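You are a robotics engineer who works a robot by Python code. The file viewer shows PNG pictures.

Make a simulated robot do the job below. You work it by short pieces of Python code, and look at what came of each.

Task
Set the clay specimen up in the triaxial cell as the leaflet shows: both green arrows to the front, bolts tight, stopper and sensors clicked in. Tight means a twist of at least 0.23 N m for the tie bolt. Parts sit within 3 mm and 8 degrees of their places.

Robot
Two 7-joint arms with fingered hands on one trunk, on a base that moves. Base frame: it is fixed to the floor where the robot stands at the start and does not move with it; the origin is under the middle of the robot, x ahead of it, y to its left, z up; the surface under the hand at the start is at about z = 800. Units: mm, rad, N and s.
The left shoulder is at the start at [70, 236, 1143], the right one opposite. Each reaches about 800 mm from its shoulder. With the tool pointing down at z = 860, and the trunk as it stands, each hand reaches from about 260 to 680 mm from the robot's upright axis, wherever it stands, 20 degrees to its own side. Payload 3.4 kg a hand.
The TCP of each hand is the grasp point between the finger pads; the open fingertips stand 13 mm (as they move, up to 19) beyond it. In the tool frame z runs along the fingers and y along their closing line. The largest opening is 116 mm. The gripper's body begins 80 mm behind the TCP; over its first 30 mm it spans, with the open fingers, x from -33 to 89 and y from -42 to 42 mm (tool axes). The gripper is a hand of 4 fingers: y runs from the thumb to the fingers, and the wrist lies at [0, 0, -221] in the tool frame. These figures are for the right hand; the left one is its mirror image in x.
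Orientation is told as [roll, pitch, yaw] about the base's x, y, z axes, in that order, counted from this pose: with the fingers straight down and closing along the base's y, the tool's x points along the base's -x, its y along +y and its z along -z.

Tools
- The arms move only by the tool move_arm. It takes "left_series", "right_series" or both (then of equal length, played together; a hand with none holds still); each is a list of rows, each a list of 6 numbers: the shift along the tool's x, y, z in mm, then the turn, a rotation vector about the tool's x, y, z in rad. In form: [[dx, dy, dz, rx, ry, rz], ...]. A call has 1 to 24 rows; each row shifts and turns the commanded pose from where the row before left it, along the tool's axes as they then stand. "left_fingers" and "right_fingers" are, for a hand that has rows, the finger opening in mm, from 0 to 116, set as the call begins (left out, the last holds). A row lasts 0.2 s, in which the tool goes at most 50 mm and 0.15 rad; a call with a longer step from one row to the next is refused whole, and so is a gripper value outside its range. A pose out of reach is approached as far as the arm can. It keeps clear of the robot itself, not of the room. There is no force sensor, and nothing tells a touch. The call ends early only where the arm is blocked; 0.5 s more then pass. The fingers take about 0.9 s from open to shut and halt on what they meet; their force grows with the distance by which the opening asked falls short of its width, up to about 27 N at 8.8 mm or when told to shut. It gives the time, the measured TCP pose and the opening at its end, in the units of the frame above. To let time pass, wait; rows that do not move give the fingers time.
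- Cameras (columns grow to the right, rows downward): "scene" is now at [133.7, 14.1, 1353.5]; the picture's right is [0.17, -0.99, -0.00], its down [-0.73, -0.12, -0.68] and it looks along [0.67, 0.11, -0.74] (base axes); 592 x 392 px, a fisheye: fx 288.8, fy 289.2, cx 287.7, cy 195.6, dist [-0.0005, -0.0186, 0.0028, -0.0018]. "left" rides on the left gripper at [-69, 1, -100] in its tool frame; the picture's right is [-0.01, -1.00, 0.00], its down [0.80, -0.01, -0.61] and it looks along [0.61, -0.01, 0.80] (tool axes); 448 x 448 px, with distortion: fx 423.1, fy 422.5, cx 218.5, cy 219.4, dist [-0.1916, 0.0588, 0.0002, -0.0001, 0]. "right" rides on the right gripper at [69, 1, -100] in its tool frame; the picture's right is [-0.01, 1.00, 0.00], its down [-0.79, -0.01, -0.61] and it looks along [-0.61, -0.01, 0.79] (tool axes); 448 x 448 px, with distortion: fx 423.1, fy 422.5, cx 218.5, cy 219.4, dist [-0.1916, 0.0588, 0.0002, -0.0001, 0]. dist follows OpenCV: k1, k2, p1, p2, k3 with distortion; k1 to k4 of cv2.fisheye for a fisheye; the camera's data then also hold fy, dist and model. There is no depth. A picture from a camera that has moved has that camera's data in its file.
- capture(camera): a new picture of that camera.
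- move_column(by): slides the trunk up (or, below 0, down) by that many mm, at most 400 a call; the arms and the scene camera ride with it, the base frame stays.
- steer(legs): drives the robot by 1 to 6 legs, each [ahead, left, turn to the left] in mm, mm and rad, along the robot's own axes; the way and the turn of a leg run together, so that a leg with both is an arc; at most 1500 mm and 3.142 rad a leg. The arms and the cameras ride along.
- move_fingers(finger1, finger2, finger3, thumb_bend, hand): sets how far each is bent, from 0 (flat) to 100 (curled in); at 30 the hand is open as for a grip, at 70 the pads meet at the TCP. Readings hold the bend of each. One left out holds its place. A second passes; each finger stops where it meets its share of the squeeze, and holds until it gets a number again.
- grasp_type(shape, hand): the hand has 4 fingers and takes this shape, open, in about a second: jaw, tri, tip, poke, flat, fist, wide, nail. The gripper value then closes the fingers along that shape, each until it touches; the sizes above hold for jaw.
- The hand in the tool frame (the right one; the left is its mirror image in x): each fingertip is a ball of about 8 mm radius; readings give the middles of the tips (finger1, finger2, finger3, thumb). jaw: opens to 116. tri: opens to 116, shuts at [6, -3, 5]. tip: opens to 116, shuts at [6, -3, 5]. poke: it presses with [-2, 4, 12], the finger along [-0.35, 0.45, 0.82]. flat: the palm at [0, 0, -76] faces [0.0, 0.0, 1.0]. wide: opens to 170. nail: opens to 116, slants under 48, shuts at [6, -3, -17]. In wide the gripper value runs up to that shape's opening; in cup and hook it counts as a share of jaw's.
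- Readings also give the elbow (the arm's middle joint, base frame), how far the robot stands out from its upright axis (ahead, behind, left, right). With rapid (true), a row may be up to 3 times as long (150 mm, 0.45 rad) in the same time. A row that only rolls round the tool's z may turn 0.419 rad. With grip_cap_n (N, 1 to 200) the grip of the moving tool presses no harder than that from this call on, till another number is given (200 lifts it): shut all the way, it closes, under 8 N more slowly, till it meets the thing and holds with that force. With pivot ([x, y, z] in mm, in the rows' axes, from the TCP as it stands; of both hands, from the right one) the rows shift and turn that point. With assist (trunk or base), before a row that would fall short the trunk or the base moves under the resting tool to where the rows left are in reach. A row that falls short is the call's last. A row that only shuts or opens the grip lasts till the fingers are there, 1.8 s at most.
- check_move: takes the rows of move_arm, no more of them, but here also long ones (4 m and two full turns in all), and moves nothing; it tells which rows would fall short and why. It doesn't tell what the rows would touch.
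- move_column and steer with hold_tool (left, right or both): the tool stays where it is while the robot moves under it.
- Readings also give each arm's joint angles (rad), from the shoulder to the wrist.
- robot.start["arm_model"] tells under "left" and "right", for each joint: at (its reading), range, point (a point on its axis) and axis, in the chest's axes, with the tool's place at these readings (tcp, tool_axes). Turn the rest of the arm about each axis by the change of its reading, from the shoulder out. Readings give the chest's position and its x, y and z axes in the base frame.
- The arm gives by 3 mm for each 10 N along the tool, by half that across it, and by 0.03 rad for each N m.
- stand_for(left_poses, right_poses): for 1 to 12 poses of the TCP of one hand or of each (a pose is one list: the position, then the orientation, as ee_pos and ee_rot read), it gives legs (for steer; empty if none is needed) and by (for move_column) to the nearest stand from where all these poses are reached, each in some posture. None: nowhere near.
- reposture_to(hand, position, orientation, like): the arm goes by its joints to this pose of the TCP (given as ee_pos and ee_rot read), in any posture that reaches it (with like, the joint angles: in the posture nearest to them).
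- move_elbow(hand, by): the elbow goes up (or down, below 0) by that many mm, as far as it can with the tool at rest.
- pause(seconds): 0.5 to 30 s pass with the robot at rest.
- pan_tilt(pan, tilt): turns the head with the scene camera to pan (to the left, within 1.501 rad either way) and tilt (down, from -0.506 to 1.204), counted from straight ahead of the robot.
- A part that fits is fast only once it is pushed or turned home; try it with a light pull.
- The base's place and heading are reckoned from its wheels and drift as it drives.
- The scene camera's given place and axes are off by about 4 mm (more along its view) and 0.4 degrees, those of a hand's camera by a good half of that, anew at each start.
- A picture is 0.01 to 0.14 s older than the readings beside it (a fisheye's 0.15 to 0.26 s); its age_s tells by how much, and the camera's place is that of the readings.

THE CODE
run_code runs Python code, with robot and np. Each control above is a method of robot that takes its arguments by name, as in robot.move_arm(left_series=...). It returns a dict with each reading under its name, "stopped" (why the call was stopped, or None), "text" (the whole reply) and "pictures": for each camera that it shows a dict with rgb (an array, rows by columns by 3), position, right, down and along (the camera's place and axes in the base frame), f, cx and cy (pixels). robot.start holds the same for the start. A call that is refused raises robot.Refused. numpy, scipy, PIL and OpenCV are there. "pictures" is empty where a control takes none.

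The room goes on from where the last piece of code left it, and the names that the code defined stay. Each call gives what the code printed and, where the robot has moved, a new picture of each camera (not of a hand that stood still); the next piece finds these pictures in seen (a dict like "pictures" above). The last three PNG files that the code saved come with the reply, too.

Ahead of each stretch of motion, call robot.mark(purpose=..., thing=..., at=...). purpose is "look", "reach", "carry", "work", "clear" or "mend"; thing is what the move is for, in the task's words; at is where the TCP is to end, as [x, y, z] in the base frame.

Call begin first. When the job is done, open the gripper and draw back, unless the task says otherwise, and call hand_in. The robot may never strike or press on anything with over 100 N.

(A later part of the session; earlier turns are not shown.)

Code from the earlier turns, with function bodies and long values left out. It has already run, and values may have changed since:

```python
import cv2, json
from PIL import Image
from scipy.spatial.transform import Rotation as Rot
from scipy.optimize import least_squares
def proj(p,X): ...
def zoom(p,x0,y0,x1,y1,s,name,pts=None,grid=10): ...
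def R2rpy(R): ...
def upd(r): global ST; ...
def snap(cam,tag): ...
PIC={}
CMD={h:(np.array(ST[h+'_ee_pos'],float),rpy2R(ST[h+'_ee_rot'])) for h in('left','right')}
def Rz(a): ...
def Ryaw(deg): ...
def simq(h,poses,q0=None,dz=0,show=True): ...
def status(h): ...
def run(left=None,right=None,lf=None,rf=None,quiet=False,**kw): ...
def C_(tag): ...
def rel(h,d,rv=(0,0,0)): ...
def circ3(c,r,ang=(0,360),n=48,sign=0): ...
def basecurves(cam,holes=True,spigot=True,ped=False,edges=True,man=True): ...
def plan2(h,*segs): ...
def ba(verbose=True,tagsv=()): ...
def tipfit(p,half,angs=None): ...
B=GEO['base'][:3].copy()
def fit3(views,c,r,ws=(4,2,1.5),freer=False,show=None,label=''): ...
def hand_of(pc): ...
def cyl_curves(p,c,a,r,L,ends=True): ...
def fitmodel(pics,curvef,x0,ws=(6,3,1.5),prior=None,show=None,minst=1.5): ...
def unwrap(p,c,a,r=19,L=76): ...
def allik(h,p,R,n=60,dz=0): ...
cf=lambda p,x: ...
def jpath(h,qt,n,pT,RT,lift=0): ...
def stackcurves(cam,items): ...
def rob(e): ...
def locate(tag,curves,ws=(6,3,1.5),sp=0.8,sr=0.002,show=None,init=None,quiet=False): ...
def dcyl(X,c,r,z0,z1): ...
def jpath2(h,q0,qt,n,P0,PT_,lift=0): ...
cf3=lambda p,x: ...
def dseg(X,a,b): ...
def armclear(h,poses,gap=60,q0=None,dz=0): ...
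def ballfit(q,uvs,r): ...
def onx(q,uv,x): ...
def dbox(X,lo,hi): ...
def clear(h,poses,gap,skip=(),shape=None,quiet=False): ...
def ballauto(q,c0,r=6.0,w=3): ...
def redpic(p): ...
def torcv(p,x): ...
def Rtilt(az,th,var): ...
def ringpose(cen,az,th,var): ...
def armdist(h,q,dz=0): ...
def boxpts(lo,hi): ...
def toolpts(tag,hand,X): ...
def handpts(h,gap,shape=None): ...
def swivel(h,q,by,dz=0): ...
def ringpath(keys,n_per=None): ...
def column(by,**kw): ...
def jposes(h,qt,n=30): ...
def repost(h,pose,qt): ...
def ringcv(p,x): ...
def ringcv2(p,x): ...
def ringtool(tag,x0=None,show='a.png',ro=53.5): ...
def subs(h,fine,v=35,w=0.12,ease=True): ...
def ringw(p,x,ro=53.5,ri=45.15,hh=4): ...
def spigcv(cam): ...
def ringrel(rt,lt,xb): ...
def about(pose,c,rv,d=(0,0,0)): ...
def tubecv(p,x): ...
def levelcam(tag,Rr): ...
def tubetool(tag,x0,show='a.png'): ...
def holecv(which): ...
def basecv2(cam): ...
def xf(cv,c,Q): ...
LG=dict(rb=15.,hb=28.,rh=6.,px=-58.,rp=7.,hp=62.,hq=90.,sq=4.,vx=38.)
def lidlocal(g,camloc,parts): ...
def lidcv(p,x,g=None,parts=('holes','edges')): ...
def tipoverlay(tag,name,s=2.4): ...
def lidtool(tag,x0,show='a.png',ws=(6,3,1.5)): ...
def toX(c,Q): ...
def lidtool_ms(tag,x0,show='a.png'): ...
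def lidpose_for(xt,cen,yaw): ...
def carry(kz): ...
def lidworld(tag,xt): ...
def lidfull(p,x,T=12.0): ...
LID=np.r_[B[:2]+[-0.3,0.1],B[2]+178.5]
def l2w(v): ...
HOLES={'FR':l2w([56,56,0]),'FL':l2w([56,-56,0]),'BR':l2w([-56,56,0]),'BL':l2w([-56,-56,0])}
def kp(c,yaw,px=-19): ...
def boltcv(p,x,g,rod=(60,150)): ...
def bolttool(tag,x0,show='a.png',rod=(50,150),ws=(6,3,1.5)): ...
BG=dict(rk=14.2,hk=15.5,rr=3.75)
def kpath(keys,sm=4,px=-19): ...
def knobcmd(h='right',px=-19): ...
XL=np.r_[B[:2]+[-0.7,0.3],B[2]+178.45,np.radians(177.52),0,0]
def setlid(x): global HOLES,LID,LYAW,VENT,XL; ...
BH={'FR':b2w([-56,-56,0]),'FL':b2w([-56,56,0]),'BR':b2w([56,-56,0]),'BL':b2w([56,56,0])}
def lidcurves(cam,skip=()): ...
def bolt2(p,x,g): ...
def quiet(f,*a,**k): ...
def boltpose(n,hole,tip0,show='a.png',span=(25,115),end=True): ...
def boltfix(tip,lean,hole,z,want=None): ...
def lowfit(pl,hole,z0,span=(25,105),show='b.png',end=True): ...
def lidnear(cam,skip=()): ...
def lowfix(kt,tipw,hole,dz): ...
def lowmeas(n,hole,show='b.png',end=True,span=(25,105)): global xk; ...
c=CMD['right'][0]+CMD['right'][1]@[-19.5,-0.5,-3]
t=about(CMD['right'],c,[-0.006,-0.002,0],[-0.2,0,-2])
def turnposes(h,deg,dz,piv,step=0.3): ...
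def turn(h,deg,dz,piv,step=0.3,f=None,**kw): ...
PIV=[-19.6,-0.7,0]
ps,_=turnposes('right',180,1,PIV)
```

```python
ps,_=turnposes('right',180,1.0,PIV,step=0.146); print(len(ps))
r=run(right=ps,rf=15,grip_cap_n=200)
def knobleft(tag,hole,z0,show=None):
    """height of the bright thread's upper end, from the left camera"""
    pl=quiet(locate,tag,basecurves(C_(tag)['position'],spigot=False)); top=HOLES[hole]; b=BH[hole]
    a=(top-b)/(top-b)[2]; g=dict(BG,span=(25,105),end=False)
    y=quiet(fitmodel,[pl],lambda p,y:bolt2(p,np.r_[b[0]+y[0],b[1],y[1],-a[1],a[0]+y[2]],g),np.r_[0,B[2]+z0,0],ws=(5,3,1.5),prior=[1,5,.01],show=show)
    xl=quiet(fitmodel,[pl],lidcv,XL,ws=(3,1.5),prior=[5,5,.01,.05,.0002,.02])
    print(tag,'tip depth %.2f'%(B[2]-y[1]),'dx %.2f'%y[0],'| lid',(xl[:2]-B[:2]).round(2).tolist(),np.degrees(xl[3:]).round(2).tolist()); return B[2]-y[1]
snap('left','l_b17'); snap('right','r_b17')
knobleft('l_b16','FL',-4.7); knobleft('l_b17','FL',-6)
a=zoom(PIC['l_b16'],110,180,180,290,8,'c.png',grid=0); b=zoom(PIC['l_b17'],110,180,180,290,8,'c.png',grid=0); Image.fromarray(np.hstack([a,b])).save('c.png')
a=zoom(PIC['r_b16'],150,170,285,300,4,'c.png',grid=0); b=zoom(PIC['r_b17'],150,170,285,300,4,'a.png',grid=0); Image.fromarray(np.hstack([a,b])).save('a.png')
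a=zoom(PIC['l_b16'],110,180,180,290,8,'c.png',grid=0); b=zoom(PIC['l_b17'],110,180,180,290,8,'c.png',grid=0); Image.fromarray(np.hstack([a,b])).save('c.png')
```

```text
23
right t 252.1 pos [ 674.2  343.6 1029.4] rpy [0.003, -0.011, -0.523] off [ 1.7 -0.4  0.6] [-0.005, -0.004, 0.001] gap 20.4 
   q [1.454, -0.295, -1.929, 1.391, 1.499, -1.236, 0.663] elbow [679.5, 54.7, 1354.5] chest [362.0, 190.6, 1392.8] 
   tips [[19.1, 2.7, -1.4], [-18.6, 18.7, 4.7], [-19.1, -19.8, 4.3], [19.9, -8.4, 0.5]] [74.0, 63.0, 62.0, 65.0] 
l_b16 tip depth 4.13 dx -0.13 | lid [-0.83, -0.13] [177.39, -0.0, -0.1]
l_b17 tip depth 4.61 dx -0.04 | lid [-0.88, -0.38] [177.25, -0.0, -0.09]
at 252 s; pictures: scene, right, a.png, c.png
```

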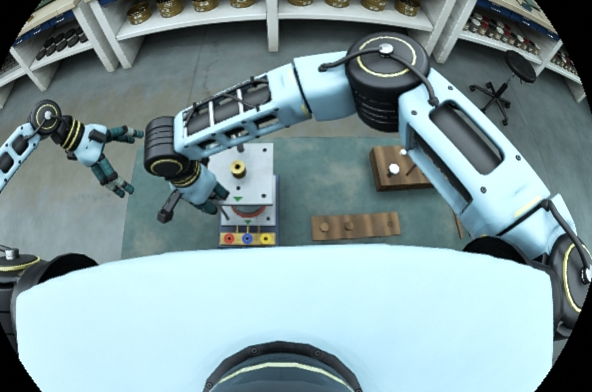

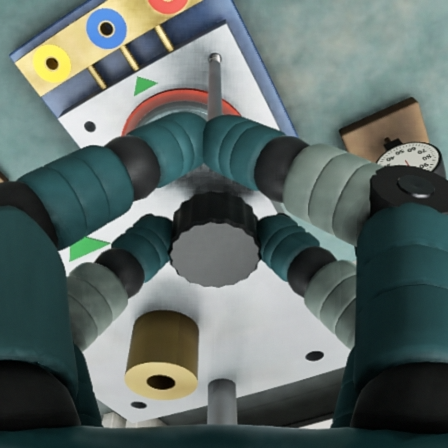

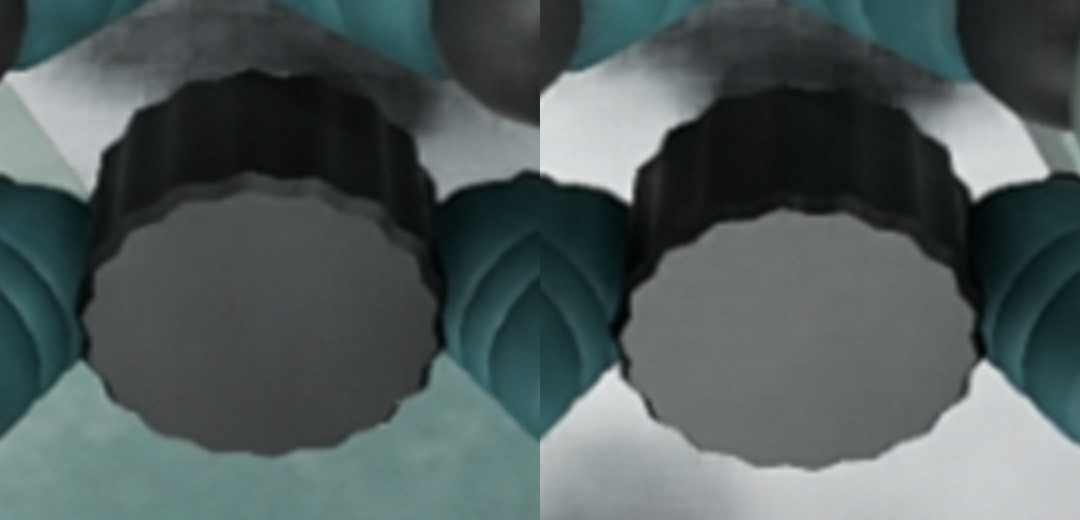

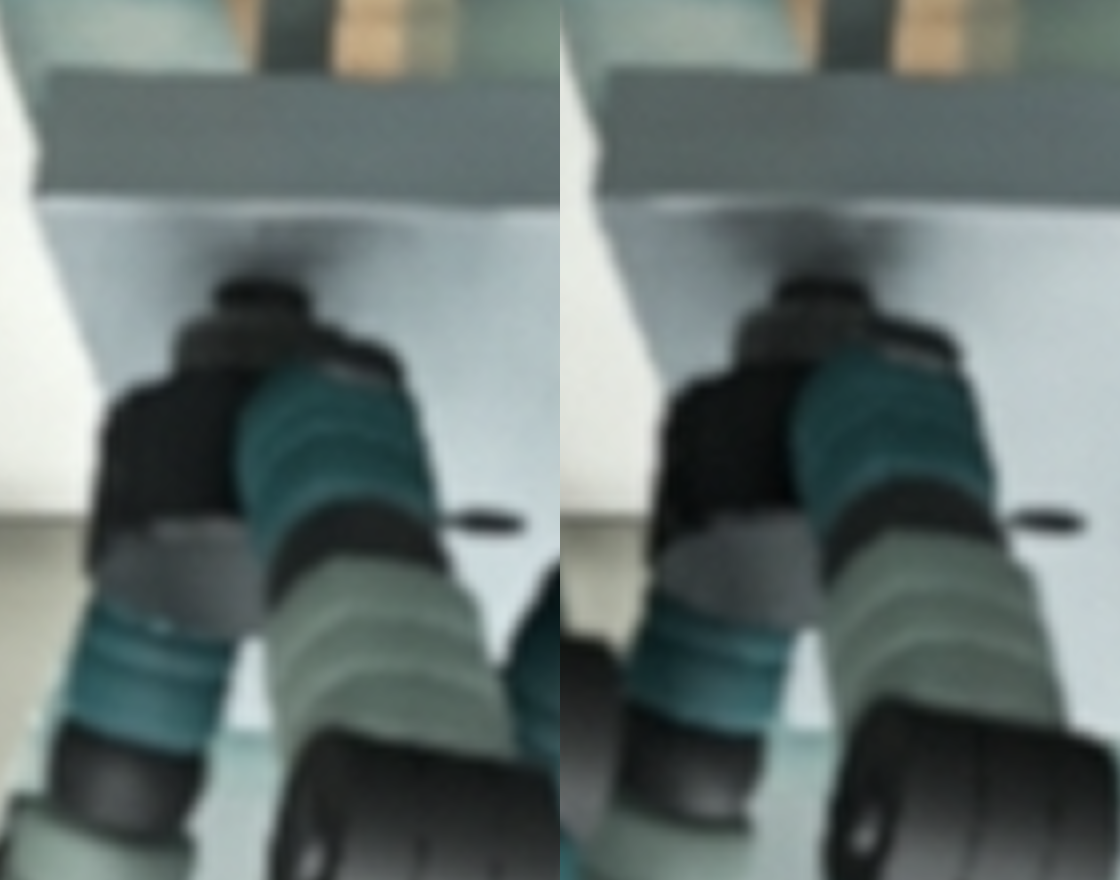

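```python
def zat(p,uv,axis,r):
    v=(p['position']-axis)[:2]; v/=np.linalg.norm(v); q=axis[:2]+r*v
    zs=np.linspace(axis[2]-20,axis[2]+45,651); U=proj(p,np.c_[np.tile(q,(651,1)),zs]); return np.interp(uv,U[:,1],zs)-axis[2]
for t in ('l_b7','l_b16','l_b17'):
    pl=quiet(locate,t,basecurves(C_(t)['position'],spigot=False)); u=proj(pl,HOLES['FL']); g=PIC[t]['rgb'].astype(float).mean(2)
    prof=g[205:262,int(u[0])-4:int(u[0])-1].mean(1); print(t,u,[(205+i,int(a)) for i,a in enumerate(prof)])
for r_,v in ((4.6,214.1),(8,218.3),(14.2,225.1),(14.2,243.3)): print(r_,v,round(zat(pl,v,HOLES['FL'],r_),2))
im=zoom(PIC['l_b17'],120,205,170,260,18,'c.png',grid=5); Image.fromarray(np.clip(255*(im/255.)**0.55,0,255).astype(np.uint8)).save('c.png')
```

```text
l_b7 [142.8 216.9] [(205, 147), (206, 163), (207, 145), (208, 132), (209, 128), (210, 128), (211, 126), (212, 124), (213, 121), (214, 105), (215, 69), (216, 44), (217, 43), (218, 47), (219, 50), (220, 52), (221, 54), (222, 54), (223, 49), (224, 47), (225, 45), (226, 44), (227, 46), (228, 47), (229, 49), (230, 52), (231, 60), (232, 67), (233, 68), (234, 64), (235, 57), (236, 49), (237, 48), (238, 44), (239, 38), (240, 39), (241, 48), (242, 52), (243, 55), (244, 58), (245, 61), (246, 63), (247, 60), (248, 60), (249, 62), (250, 63), (251, 61), (252, 58), (253, 55), (254, 56), (255, 58), (256, 62), (257, 67), (258, 73), (259, 75), (260, 71), (261, 63)]
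l_b16 [142.5 216.2] [(205, 143), (206, 152), (207, 136), (208, 124), (209, 117), (210, 107), (211, 97), (212, 90), (213, 83), (214, 65), (215, 39), (216, 22), (217, 25), (218, 35), (219, 43), (220, 40), (221, 33), (222, 31), (223, 32), (224, 32), (225, 28), (226, 20), (227, 18), (228, 20), (229, 21), (230, 23), (231, 28), (232, 31), (233, 33), (234, 36), (235, 38), (236, 40), (237, 42), (238, 42), (239, 40), (240, 37), (241, 33), (242, 29), (243, 27), (244, 41), (245, 67), (246, 82), (247, 82), (248, 80), (249, 83), (250, 86), (251, 87), (252, 88), (253, 88), (254, 88), (255, 89), (256, 88), (257, 87), (258, 85), (259, 88), (260, 96), (261, 108)]
l_b17 [142.5 216. ] [(205, 99), (206, 83), (207, 73), (208, 71), (209, 68), (210, 67), (211, 63), (212, 60), (213, 54), (214, 44), (215, 27), (216, 21), (217, 28), (218, 36), (219, 34), (220, 31), (221, 30), (222, 31), (223, 30), (224, 26), (225, 17), (226, 13), (227, 16), (228, 19), (229, 23), (230, 26), (231, 30), (232, 33), (233, 36), (234, 38), (235, 38), (236, 35), (237, 33), (238, 32), (239, 30), (240, 26), (241, 23), (242, 21), (243, 32), (244, 54), (245, 70), (246, 78), (247, 79), (248, 79), (249, 81), (250, 82), (251, 83), (252, 85), (253, 85), (254, 86), (255, 87), (256, 88), (257, 87), (258, 94), (259, 115), (260, 136), (261, 152)]
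4.6 214.1 0.61
8 218.3 5.61
14.2 225.1 13.77
14.2 243.3 27.58
at 252 s; pictures: c.png
```

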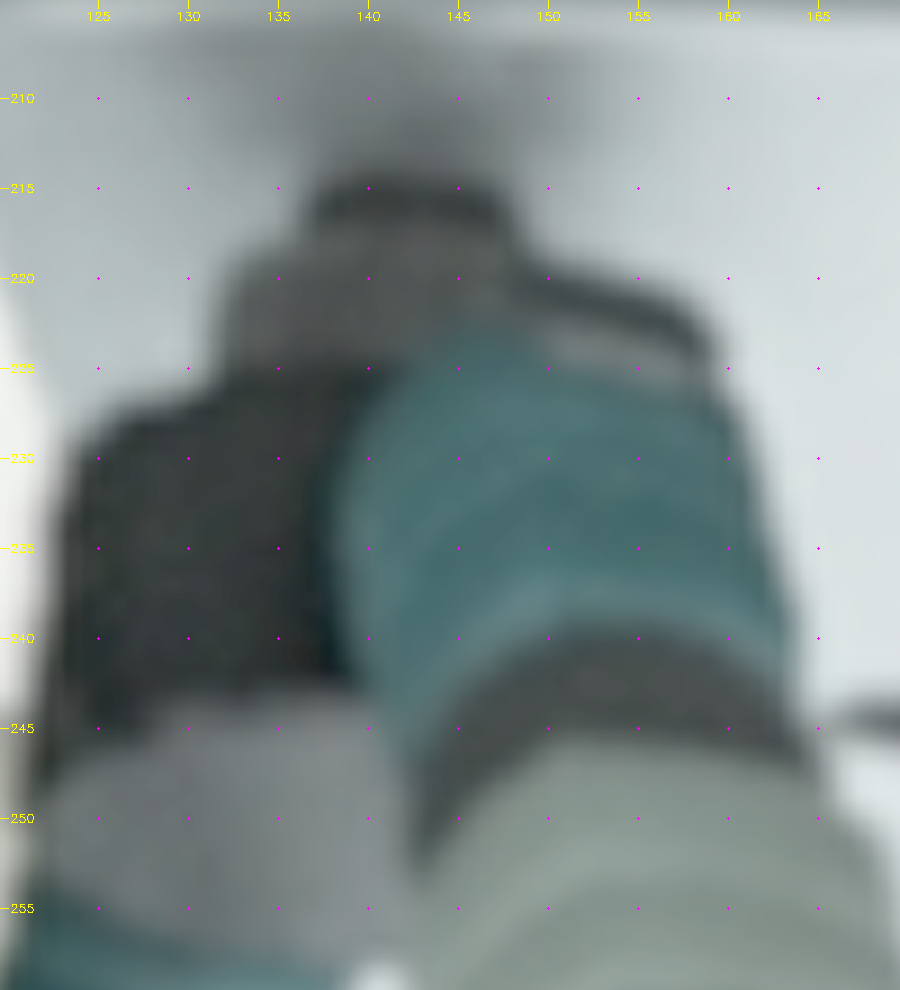

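```python
ps,_=turnposes('right',125,0.4,PIV,step=0.146); c_=clear('right',ps,22); S=simq('right',ps)
r=run(right=ps)
snap('left','l_b18'); snap('right','r_b18'); knobleft('l_b18','FL',-5.2)
def knobz(tag,hole,z0=27):
    pl=quiet(locate,tag,basecurves(C_(tag)['position'],spigot=False)); c=HOLES[hole]; v=pl['position']-c; az=np.degrees(np.arctan2(v[1],v[0]))
    y=quiet(fitmodel,[pl],lambda p,y:[circ3(c+[0,0,y[0]],14.0,(az-60,az+60),n=24,sign=-1)],[z0],ws=(3,1.5)); print(tag,'knob top %.2f'%y[0]); return y[0]
for t in ('l_b16','l_b17','l_b18'): knobz(t,'FL')
zoom(PIC['l_b18'],110,180,180,290,8,'c.png',grid=0)
```

```text
clearance {'bush': (22, 15), 'tube': (23, 15), 'lid': (10, 15)}
   0 [ 673.3  345.1 1028.8] [1.45, -0.3, -1.93, 1.37, 1.5, -1.23, 0.72] err 0.0 elbow [ 678.   57. 1352.]
   4 [ 682.3  351.9 1028.7] [1.43, -0.32, -1.91, 1.31, 1.5, -1.25, 1.26] err 0.0 elbow [ 675.   63. 1348.]
   8 [ 693.5  352.7 1028.7] [1.41, -0.32, -1.9, 1.26, 1.5, -1.26, 1.8] err 0.0 elbow [ 674.   63. 1345.]
   12 [ 703.3  347.1 1028.7] [1.41, -0.3, -1.89, 1.26, 1.5, -1.26, 2.35] err 0.0 elbow [ 676.   58. 1343.]
   15 [ 707.2  341.2 1028.6] [1.41, -0.27, -1.89, 1.27, 1.49, -1.27, 2.71] err 0.0 elbow [ 678.   52. 1343.]
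right t 255.8 pos [ 708.2  340.9 1030.1] rpy [0.006, 0.005, -2.703] off [ 1.  -0.3  1.5] [-0.005, -0.0, 0.002] gap 20.5 
   q [1.431, -0.274, -1.888, 1.295, 1.503, -1.269, 2.728] elbow [679.6, 46.7, 1343.4] chest [363.1, 190.8, 1389.7] 
   tips [[19.1, 2.7, -1.4], [-19.6, 19.9, 3.9], [-18.8, -18.7, 4.5], [19.9, -8.4, 0.5]] [74.0, 62.0, 63.0, 65.0] 
l_b18 tip depth 5.14 dx -0.11 | lid [-0.85, -0.26] [177.27, -0.01, -0.12]
l_b16 knob top 28.33
l_b17 knob top 27.97
l_b18 knob top 27.26
at 256 s; pictures: scene, right, c.png
```

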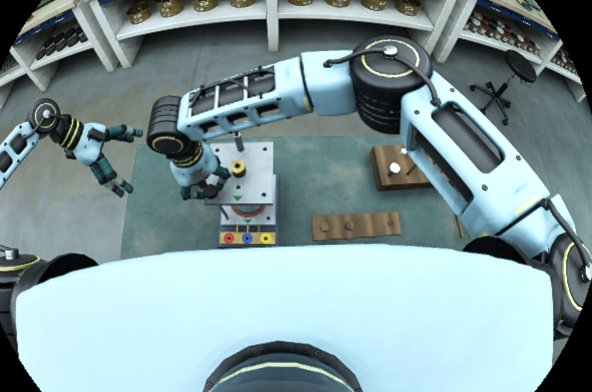

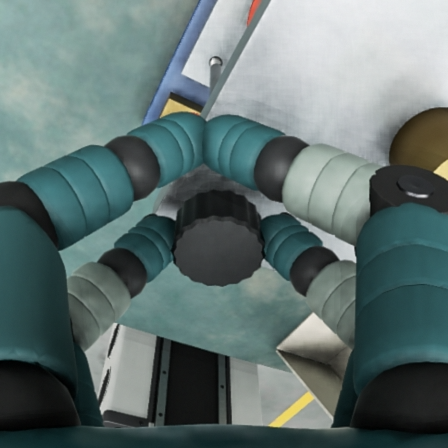

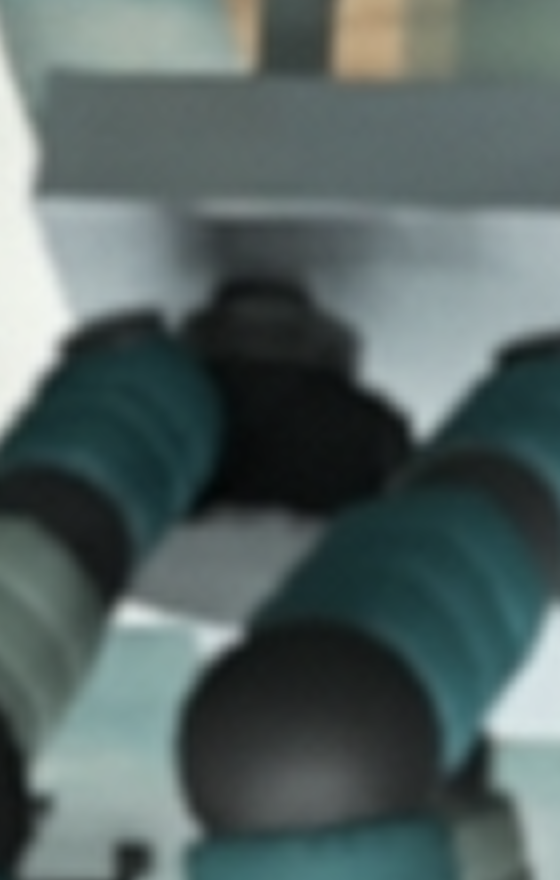

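```python
def roll(h,deg,step=0.41,f=None,pre=0,post=0,quiet_=False,**kw):
    """pure rolls about the tool's z (positive = clockwise seen from above with the tool down)"""
    n=int(np.ceil(abs(np.radians(deg))/step)); wt=np.ones(n+(1 if n>3 else 0))
    if n>3: wt[0]=wt[-1]=0.5
    d=wt/wt.sum()*np.radians(deg); rows=[[0]*6]*pre+[[0,0,0,0,0,float(a)] for a in d]+[[0]*6]*post
    a={h+'_series':rows}
    if f is not None: a[h+'_fingers']=f
    r=upd(robot.move_arm(**a,**kw)); CMD[h]=(CMD[h][0],CMD[h][1]@Rz(np.radians(deg)))
    if r['stopped']: print('!!!',r['text'][:700])
    if not quiet_: status(h)
    return r
def yawof(R): return np.degrees(R2rpy(R)[2])
p,R=CMD['right']; c=p+R@np.array(PIV); print(c-HOLES['FL'],R2rpy(R))
Rv=Ryaw(yawof(R)+8)
r=run(right=[(p+[0,0,0.5],R),((p+c)/2+[0,0,0.5],Rv),(c+[0,0,0.5],Rv)],rf=42,quiet=True)
r=roll('right',-312)
snap('right','r_b19'); xk=bolttool('r_b19',np.r_[0,0,3,0,0],rod=None); print(yawof(CMD['right'][1]))
```

```text
[-0.2  0.9 23.3] [ 0.   0.  -2.7]
right t 261.1 pos [ 686.6  333.  1029.3] rpy [0.005, -0.005, 2.881] off [-2.6 -0.5  0.3] [-0.004, 0.006, 0.001] gap 43.0 
   q [1.496, -0.26, -1.944, 1.391, 1.564, -1.211, -2.793] elbow [679.8, 47.1, 1359.8] chest [361.3, 190.8, 1389.0] 
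   tips [[18.9, 29.8, 3.7], [-19.0, 28.5, 4.1], [-18.9, -28.8, 5.4], [19.3, -29.0, 3.3]] [56.0, 56.0, 55.0, 55.0] 
fit [-1.521, -0.513, 3.51, 0.002, 0.083] med 0.50 [67]
knob top in tool [1.52, -0.51, -3.51] tilt [0.1, 4.74]
164.99171540677145
at 261 s; pictures: scene, right, a.png
```

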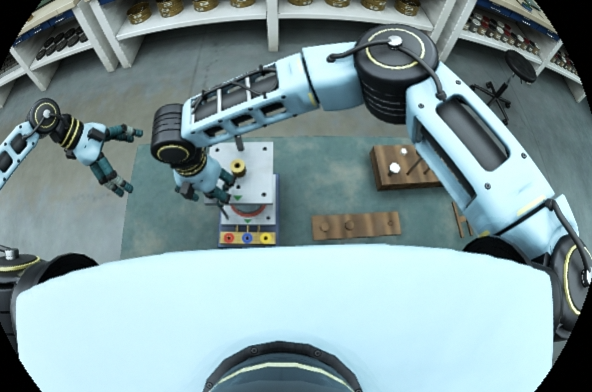

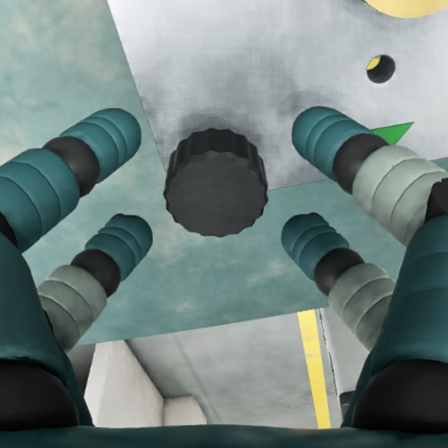

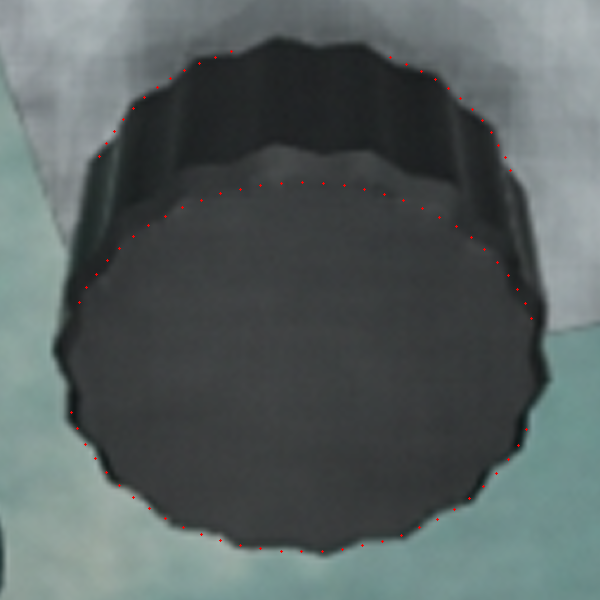

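```python
setlid(np.r_[B[:2]+[-0.7,0.0],XL[2],np.radians(177.3),0,0])
pr=locate('r_b19',lidnear(C_('r_b19')['position'],('FL',)),sp=1.5); hp,hR=hand_of(pr)
print('hole in tool',hR.T@(HOLES['FL']+[0,0,27.3]-hp),'TCP over lid',hp[2]-LID[2])
KG=dict(rt=13.4,rk=14.2,hc=1.3,hk=14.5)
def knobcv(p,x,g=None):
    g=g or KG; v=p['position']-x[:3]; az=np.degrees(np.arctan2(v[1],v[0])); Z=lambda z:x[:3]+[0,0,z]
    return [circ3(Z(0),g['rt'],(az+125,az+235),n=36),circ3(Z(-g['hk']),g['rk'],(az-62,az+62),n=40,sign=1),circ3(Z(-g['hc']),g['rk'],(az+85,az+110),n=10),circ3(Z(-g['hc']),g['rk'],(az-110,az-85),n=10)]
y=fitmodel([pr],lambda p,y:knobcv(p,y[:3],dict(KG,rt=y[3],hk=y[4],rk=y[5])),np.r_[HOLES['FL']+[0,0,28.3],13.4,14.5,14.2],ws=(5,3,2),prior=[.5,.5,.7,1,2,.5],show='a.png'); print(y[:3]-HOLES['FL'],'in tool',hR.T@(y[:3]-hp))
```

```text
r_b19 located: pn [1.19, 1.72, -0.31] [ 0.7  1.6 -0.5] inliers 31 / 41 rms 0.28
hole in tool [ 1.5  0.1 -2.1] TCP over lid 25.22809181793491
fit [690.043, 333.015, 1033.294, 14.159, 14.327, 14.797] med 0.52 [96]
[ 0.5  0.4 28.1] in tool [ 1.8 -0.5 -2.9]
at 261 s; pictures: a.png
```

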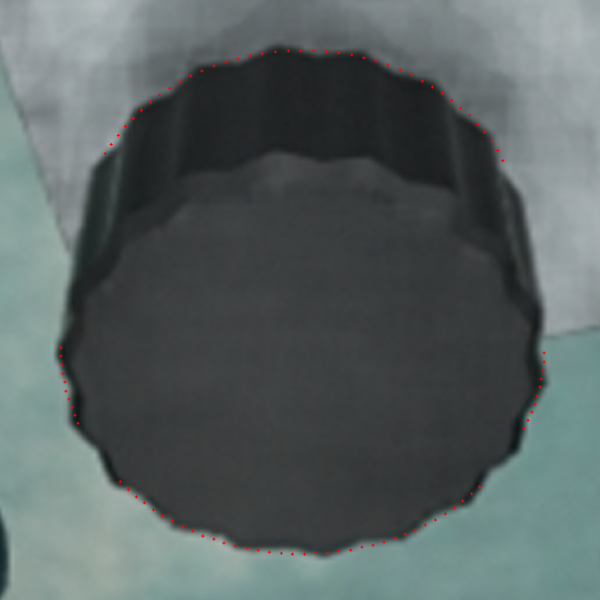

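```python
KG.update(rt=14.0,rk=14.6,hk=14.3)
t=rel('right',[2.1,-0.1,0.3]); r=run(right=[t]*4,rf=0,grip_cap_n=14); snap('right','r_b20')
r=roll('right',320,step=0.36)
snap('left','l_b21'); snap('right','r_b21'); knobleft('l_b21','FL',-6.2); knobz('l_b21','FL',26.3)
a=zoom(PIC['r_b20'],120,80,320,300,3,'a.png',grid=0); b=zoom(PIC['r_b21'],120,80,320,300,3,'a.png',grid=0); Image.fromarray(np.hstack([a,b])).save('a.png')
zoom(PIC['l_b21'],110,180,180,290,8,'c.png',grid=0)
```

```text
right t 262.6 pos [ 688.7  333.3 1028.8] rpy [0.005, -0.005, 2.88] off [-2.5  0.2  0.1] [-0.004, 0.006, 0.0] gap 12.1 
   q [1.494, -0.262, -1.944, 1.382, 1.566, -1.211, -2.8] elbow [679.8, 47.1, 1359.8] chest [361.3, 190.6, 1389.1] 
   tips [[19.3, 13.8, 3.8], [-19.0, 16.0, 4.1], [-18.9, -12.1, 5.1], [18.7, -12.9, 3.6]] [66.0, 66.0, 68.0, 66.0] 
right t 266.7 pos [ 688.7  333.1 1027.9] rpy [0.006, -0.006, -2.701] off [-2.5  0.  -0.8] [-0.008, 0.003, 0.004] gap 3.7 
   q [1.415, -0.241, -1.894, 1.377, 1.471, -1.269, 2.78] elbow [682.7, 38.6, 1346.8] chest [361.6, 190.4, 1394.5] 
   tips [[19.4, 9.1, 2.5], [-19.5, 7.3, 3.7], [-19.0, -4.5, 3.8], [20.2, -6.4, 2.2]] [70.0, 71.0, 72.0, 74.0] 
l_b21 tip depth 6.34 dx -0.15 | lid [-0.78, -0.5] [177.25, -0.13, -0.07]
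l_b21 knob top 26.09
at 267 s; pictures: scene, right, a.png, c.png
```

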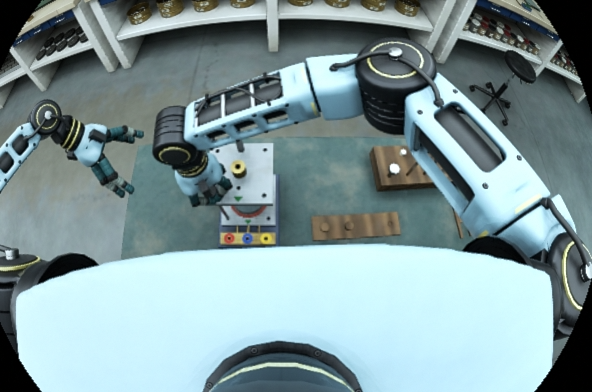

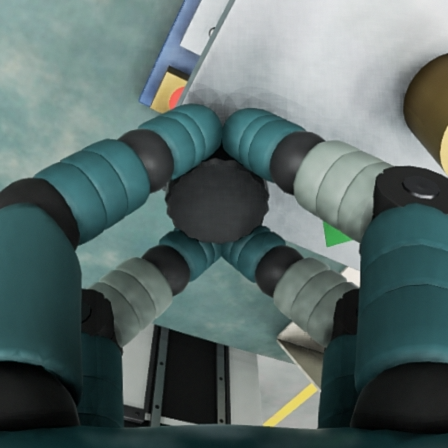

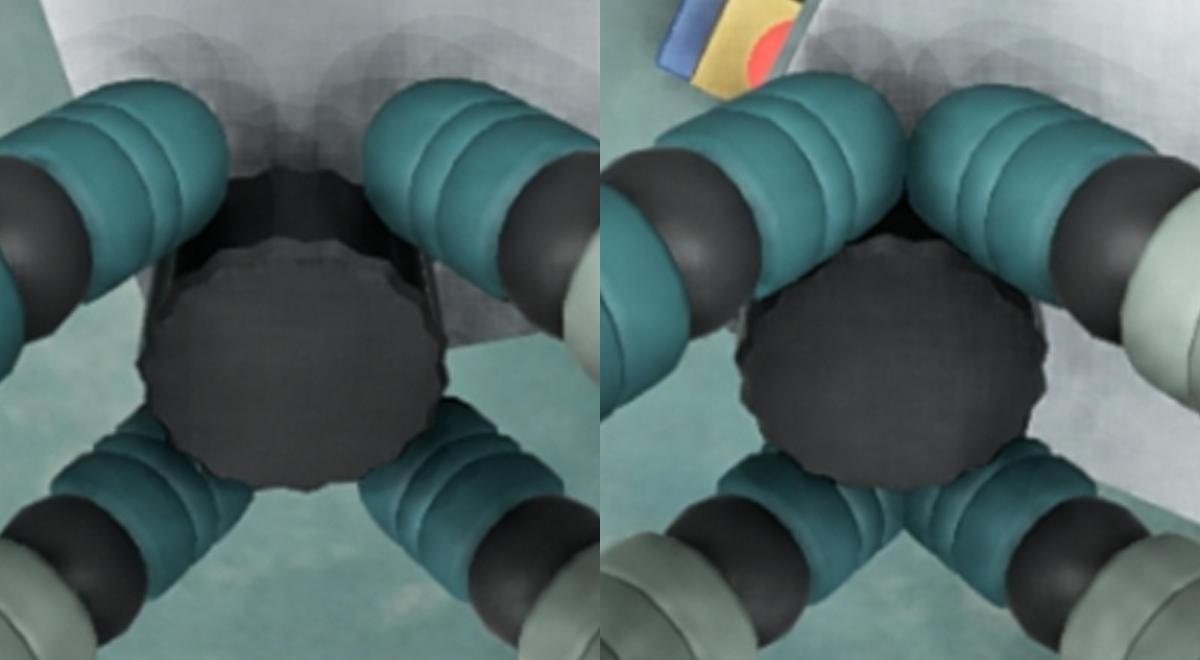

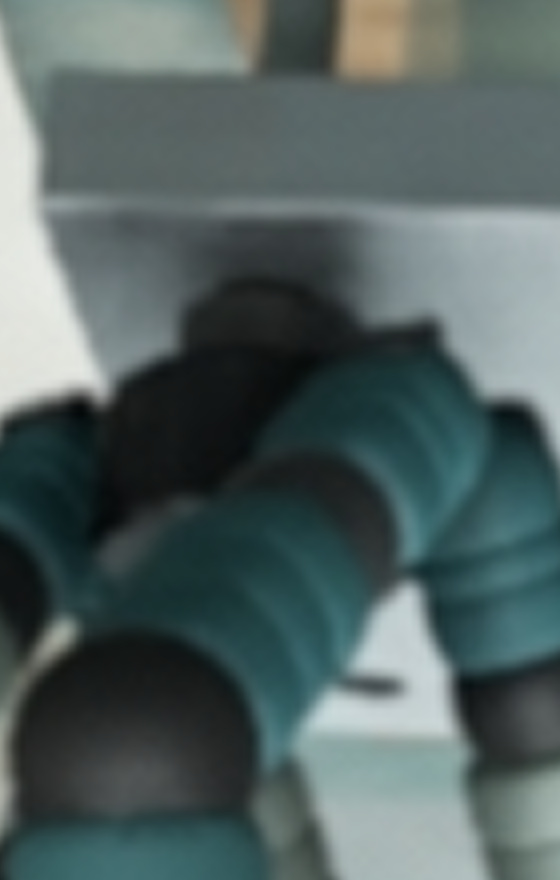

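```python
def stroke(deg=320,cap=14,back=None,dz=0.):
    roll('right',-(back or deg),f=34,pre=1,quiet_=True)
    if dz: run(right=[rel('right',[0,0,dz])],rf=0,grip_cap_n=cap,quiet=True); return roll('right',deg,step=0.36,pre=1)
    return roll('right',deg,step=0.36,f=0,pre=2,grip_cap_n=cap)
r=stroke(dz=1.0)
snap('left','l_b22'); snap('right','r_b22'); knobleft('l_b22','FL',-7.3); knobz('l_b22','FL',25)
zoom(PIC['l_b22'],110,180,180,290,8,'c.png',grid=0)
```

```text
right t 276.7 pos [ 691.4  332.  1026.8] rpy [0.005, -0.001, -2.701] off [ 0.2 -1.1 -0.9] [-0.005, -0.001, 0.004] gap 3.3 
   q [1.422, -0.246, -1.906, 1.375, 1.478, -1.257, 2.784] elbow [679.8, 42.6, 1346.0] chest [362.6, 190.7, 1393.3] 
   tips [[19.3, 7.1, 3.7], [-18.5, 5.5, 3.6], [-19.5, -5.6, 4.4], [21.1, -5.4, 1.4]] [71.0, 71.0, 72.0, 76.0] 
l_b22 tip depth 7.51 dx -0.11 | lid [-0.78, -0.56] [177.24, -0.15, -0.07]
l_b22 knob top 25.16
at 277 s; pictures: scene, c.png
```

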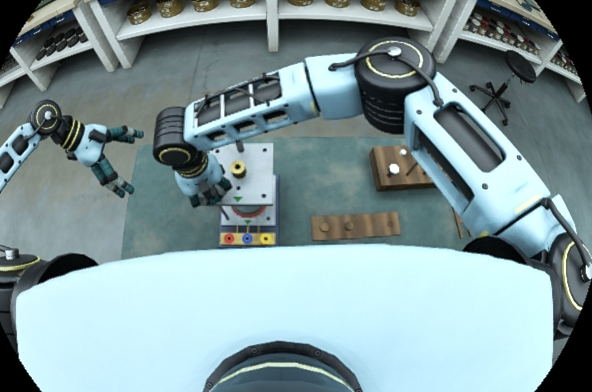

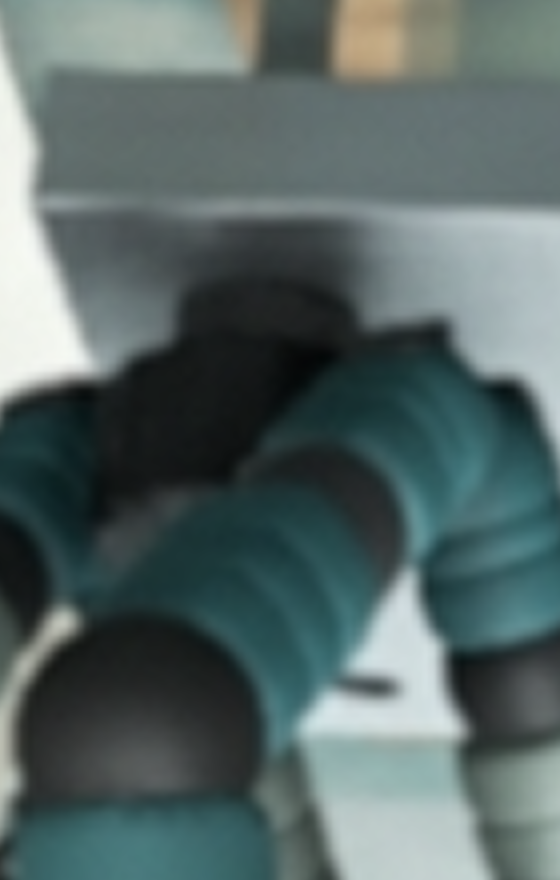

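```python
r=stroke(deg=220,back=320,dz=0.8)
snap('left','l_b23'); snap('right','r_b23'); knobleft('l_b23','FL',-8.2); knobz('l_b23','FL',24.3)
zoom(PIC['l_b23'],110,180,180,290,8,'c.png',grid=0)
```

```text
right t 286.5 pos [ 690.6  331.9 1027.1] rpy [-0.005, 0.0, -0.959] off [-0.6 -1.2  0.2] [-0.003, 0.004, 0.001] gap 4.3 
   q [1.431, -0.248, -1.915, 1.372, 1.494, -1.243, 1.035] elbow [681.9, 44.1, 1348.8] chest [363.2, 189.6, 1394.7] 
   tips [[19.3, 8.3, 3.9], [-19.3, 6.1, 2.3], [-19.3, -5.6, 3.9], [18.3, -8.1, 3.7]] [70.0, 71.0, 71.0, 69.0] 
l_b23 tip depth 8.15 dx -0.21 | lid [-1.07, 0.34] [177.36, -0.01, -0.42]
l_b23 knob top 22.51
at 287 s; pictures: scene, right, c.png
```

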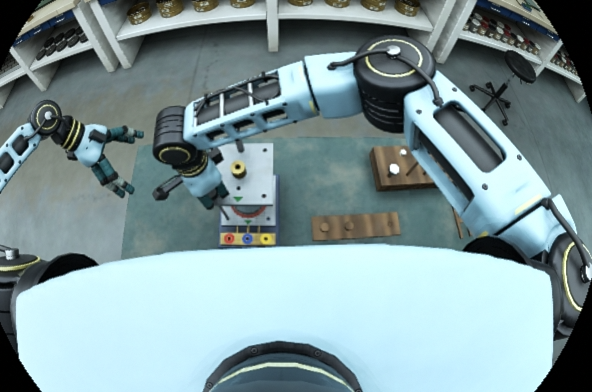

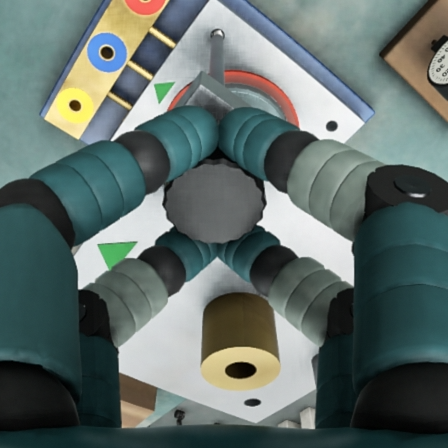

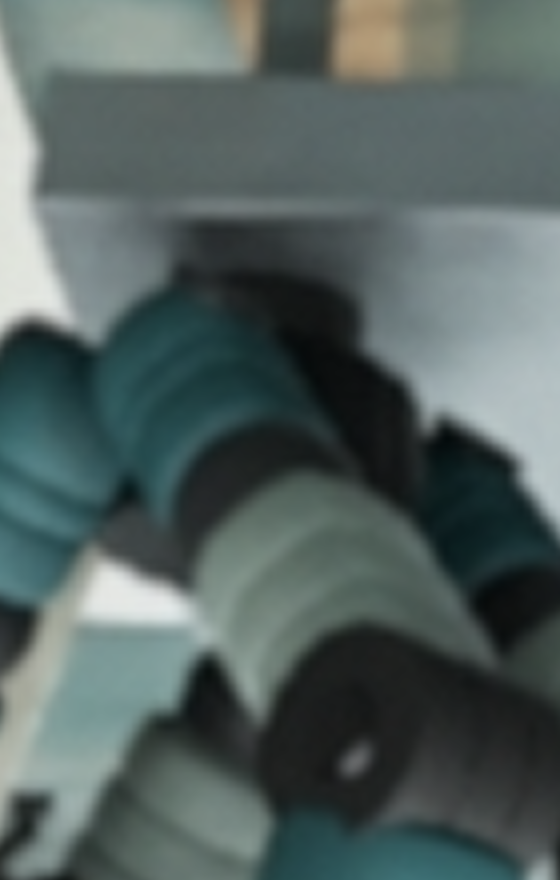

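```python
def lidtilt(tag,show=None):
    pl=quiet(locate,tag,basecurves(C_(tag)['position'],spigot=False))
    def cv(p,x):
        Q=Rot.from_rotvec([x[4],x[5],0]).as_matrix()@Rz(x[3]); cl=Q.T@(p['position']-x[:3]); c=np.array([LG['px'],0,0])
        return lidfull(p,x,13.3)+xf(cyl_curves({'position':cl},c+[0,0,33],[0,0,1],LG['rp'],52,ends=False),x[:3],Q)
    x=quiet(fitmodel,[pl],cv,XL,ws=(3,1.5),prior=[1,.5,2,.05,.05,.05],show=show); print(tag,(x[:3]-B).round(2).tolist(),np.degrees(x[3:]).round(2).tolist()); return x
for t in ('l_b0','l_b4','l_b18','l_b21','l_b22'): lidtilt(t)
lidtilt('l_b23','a.png')
a=zoom(PIC['l_b22'],220,170,340,370,5,'c.png',grid=20); b=zoom(PIC['l_b23'],220,170,340,370,5,'c.png',grid=20); Image.fromarray(np.hstack([a,b])).save('c.png')
```

```text
l_b0 [-0.95, -0.51, 178.11] [177.47, -0.2, -0.03]
l_b4 [-1.15, 0.07, 178.39] [177.33, -0.15, 0.02]
l_b18 [-0.83, -0.73, 178.39] [177.24, -0.1, -0.06]
l_b21 [-0.7, -1.51, 178.1] [177.24, -0.2, -0.07]
l_b22 [-0.48, -2.69, 177.64] [177.05, -0.31, -0.02]
l_b23 [-0.96, -0.24, 178.54] [177.25, -0.2, -0.11]
at 287 s; pictures: a.png, c.png
```

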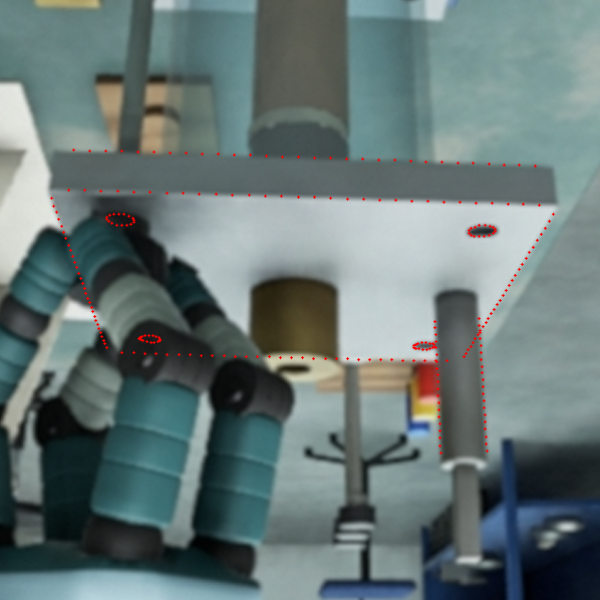

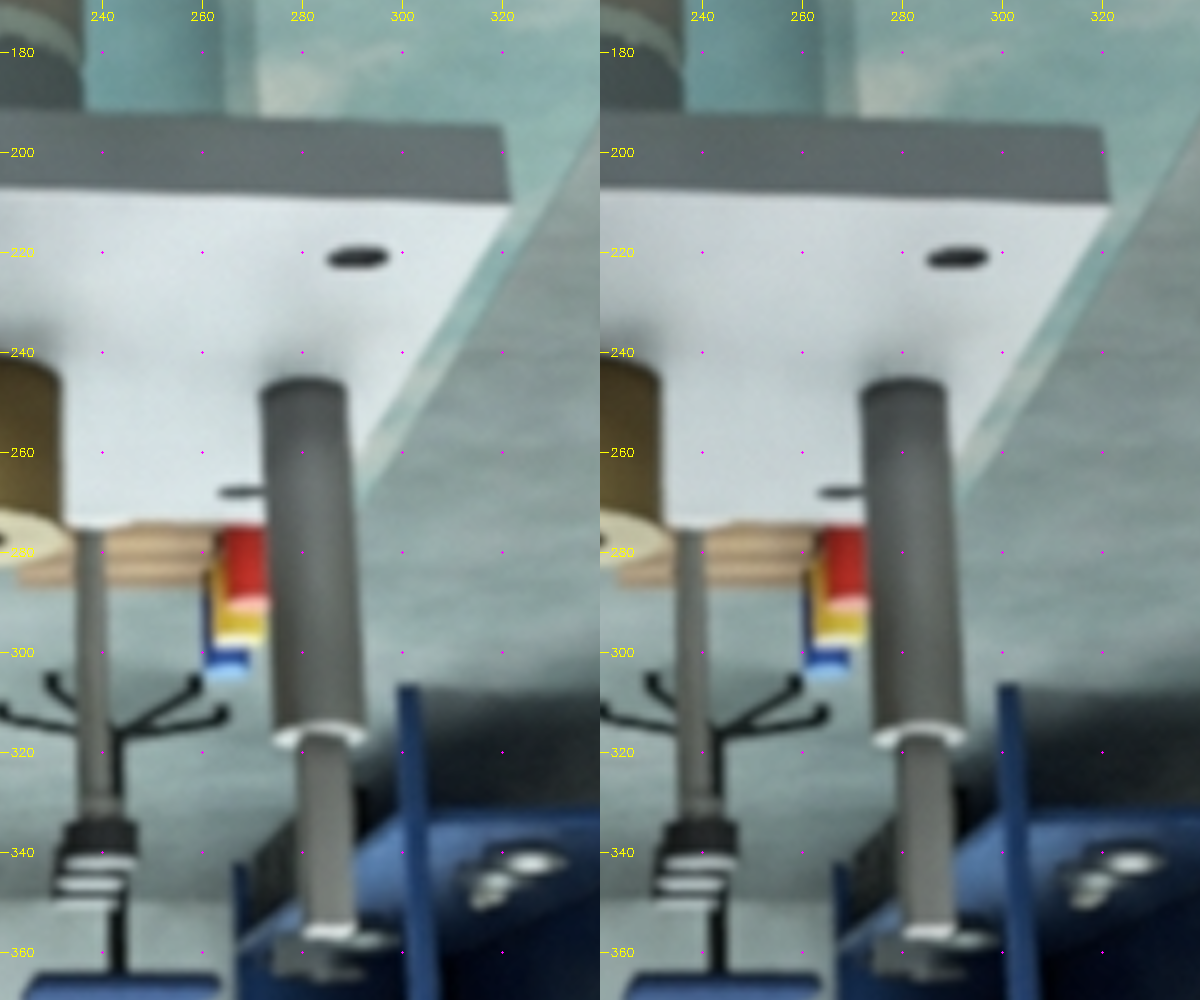

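```python
def flute(tag,x0=None,N=18,verbose=False,span=(100,260)):
    w=levelcam(tag,Ryaw(0)); x0=np.r_[0,0,3.] if x0 is None else x0
    x=quiet(fitmodel,[w],lambda p,y:knobcv(p,y)[:1]+knobcv(p,y)[2:],x0,ws=(6,4,2.5),prior=[3,3,1.0])
    th=np.radians(180+np.arange(span[0],span[1],1.5)); e=np.c_[np.cos(th),np.sin(th),0*th]; rs=np.arange(12.6,15.8,0.05)
    g=cv2.GaussianBlur(w['rgb'].astype(np.float32),(0,0),0.6); from scipy.ndimage import map_coordinates as mc
    P_=x[None,None]+e[:,None]*rs[None,:,None]; U=proj(w,P_.reshape(-1,3)).reshape(len(th),len(rs),2)
    I=np.stack([mc(g[...,k],[U[...,1],U[...,0]],order=3) for k in range(3)],-1); G=np.linalg.norm(np.gradient(I,axis=1),axis=2)
    wt=G**4; r=(wt*rs).sum(1)/wt.sum(1); st=np.minimum(G.max(1)/np.median(G.max(1)),1)
    def fit(N):
        A=np.c_[np.ones_like(th),np.cos(th),np.sin(th),np.cos(2*th),np.sin(2*th),np.cos(N*th),np.sin(N*th)]; s=least_squares(lambda c:(A@c-r)*st,np.r_[14,np.zeros(6)],loss='cauchy',f_scale=0.12); return s.x,s.cost
    if verbose: print({n:round(np.hypot(*fit(n)[0][5:]),2) for n in range(14,24)})
    c,_=fit(N); ph=np.degrees(np.arctan2(c[6],c[5]))/N; yaw=np.degrees(PIC[tag]['st']['right_ee_rot'][2]); per=360/N
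    print(tag,'knob in tool',(Ryaw(0).T@x).round(2).tolist(),'amp %.2f phase in hand %.1f, hand yaw %.1f, phase in world %.1f'%(np.hypot(*c[5:]),ph%per,yaw,(ph+yaw)%per)); return ph%per,yaw
flute('r_b19',np.r_[-1.7,-.4,3],verbose=True)
for t in ('r_b20','r_b21','r_b22','r_b23'): flute(t,verbose=(t=='r_b23'))
```

```text
{14: np.float64(0.09), 15: np.float64(0.08), 16: np.float64(0.18), 17: np.float64(0.24), 18: np.float64(0.28), 19: np.float64(0.19), 20: np.float64(0.08), 21: np.float64(0.17), 22: np.float64(0.03), 23: np.float64(0.11)}
r_b19 knob in tool [3.27, -0.49, -4.73] amp 0.28 phase in hand 5.3, hand yaw 165.1, phase in world 10.4
r_b20 knob in tool [0.51, -0.07, -4.5] amp 0.27 phase in hand 5.3, hand yaw 165.0, phase in world 10.3
r_b21 knob in tool [0.51, -0.16, -4.52] amp 0.27 phase in hand 2.0, hand yaw -154.8, phase in world 7.2
r_b22 knob in tool [0.5, -0.55, -5.46] amp 0.21 phase in hand 9.9, hand yaw -154.8, phase in world 15.2
{14: np.float64(0.05), 15: np.float64(0.08), 16: np.float64(0.02), 17: np.float64(0.14), 18: np.float64(0.24), 19: np.float64(0.22), 20: np.float64(0.14), 21: np.float64(0.01), 22: np.float64(0.04), 23: np.float64(0.11)}
r_b23 knob in tool [0.84, -0.86, -4.6] amp 0.24 phase in hand 9.6, hand yaw -54.9, phase in world 14.7
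at 287 s; pictures: none, as the robot has not moved
```

```python
r=roll('right',50,step=0.2,f=0,grip_cap_n=200)
snap('left','l_b24'); snap('right','r_b24'); knobleft('l_b24','FL',-8.3); flute('r_b24'); lidtilt('l_b24')
a=zoom(PIC['r_b23'],120,80,320,300,3,'a.png',grid=0); b=zoom(PIC['r_b24'],120,80,320,300,3,'a.png',grid=0); Image.fromarray(np.hstack([a,b])).save('a.png')
zoom(PIC['l_b24'],110,180,180,290,8,'c.png',grid=0)
```

```text
right t 288.3 pos [ 691.6  332.2 1026.6] rpy [-0.003, -0.004, -1.833] off [ 0.4 -0.9 -0.3] [-0.003, 0.004, -0.0] gap 0.1 
   q [1.449, -0.246, -1.911, 1.382, 1.508, -1.246, 1.913] elbow [684.1, 40.7, 1347.7] chest [362.3, 190.0, 1388.1] 
   tips [[19.3, 8.3, 3.9], [-18.9, 4.7, 3.8], [-18.7, -4.6, 4.3], [20.2, -1.3, 1.2]] [70.0, 71.0, 72.0, 76.0] 
l_b24 tip depth 8.65 dx -0.18 | lid [-0.88, -0.3] [177.38, -0.21, -0.2]
r_b24 knob in tool [1.07, -1.48, -4.07] amp 0.24 phase in hand 10.7, hand yaw -105.0, phase in world 5.7
l_b24 [-0.56, -2.63, 177.58] [177.02, -0.41, -0.06]
at 288 s; pictures: scene, right, a.png, c.png
```

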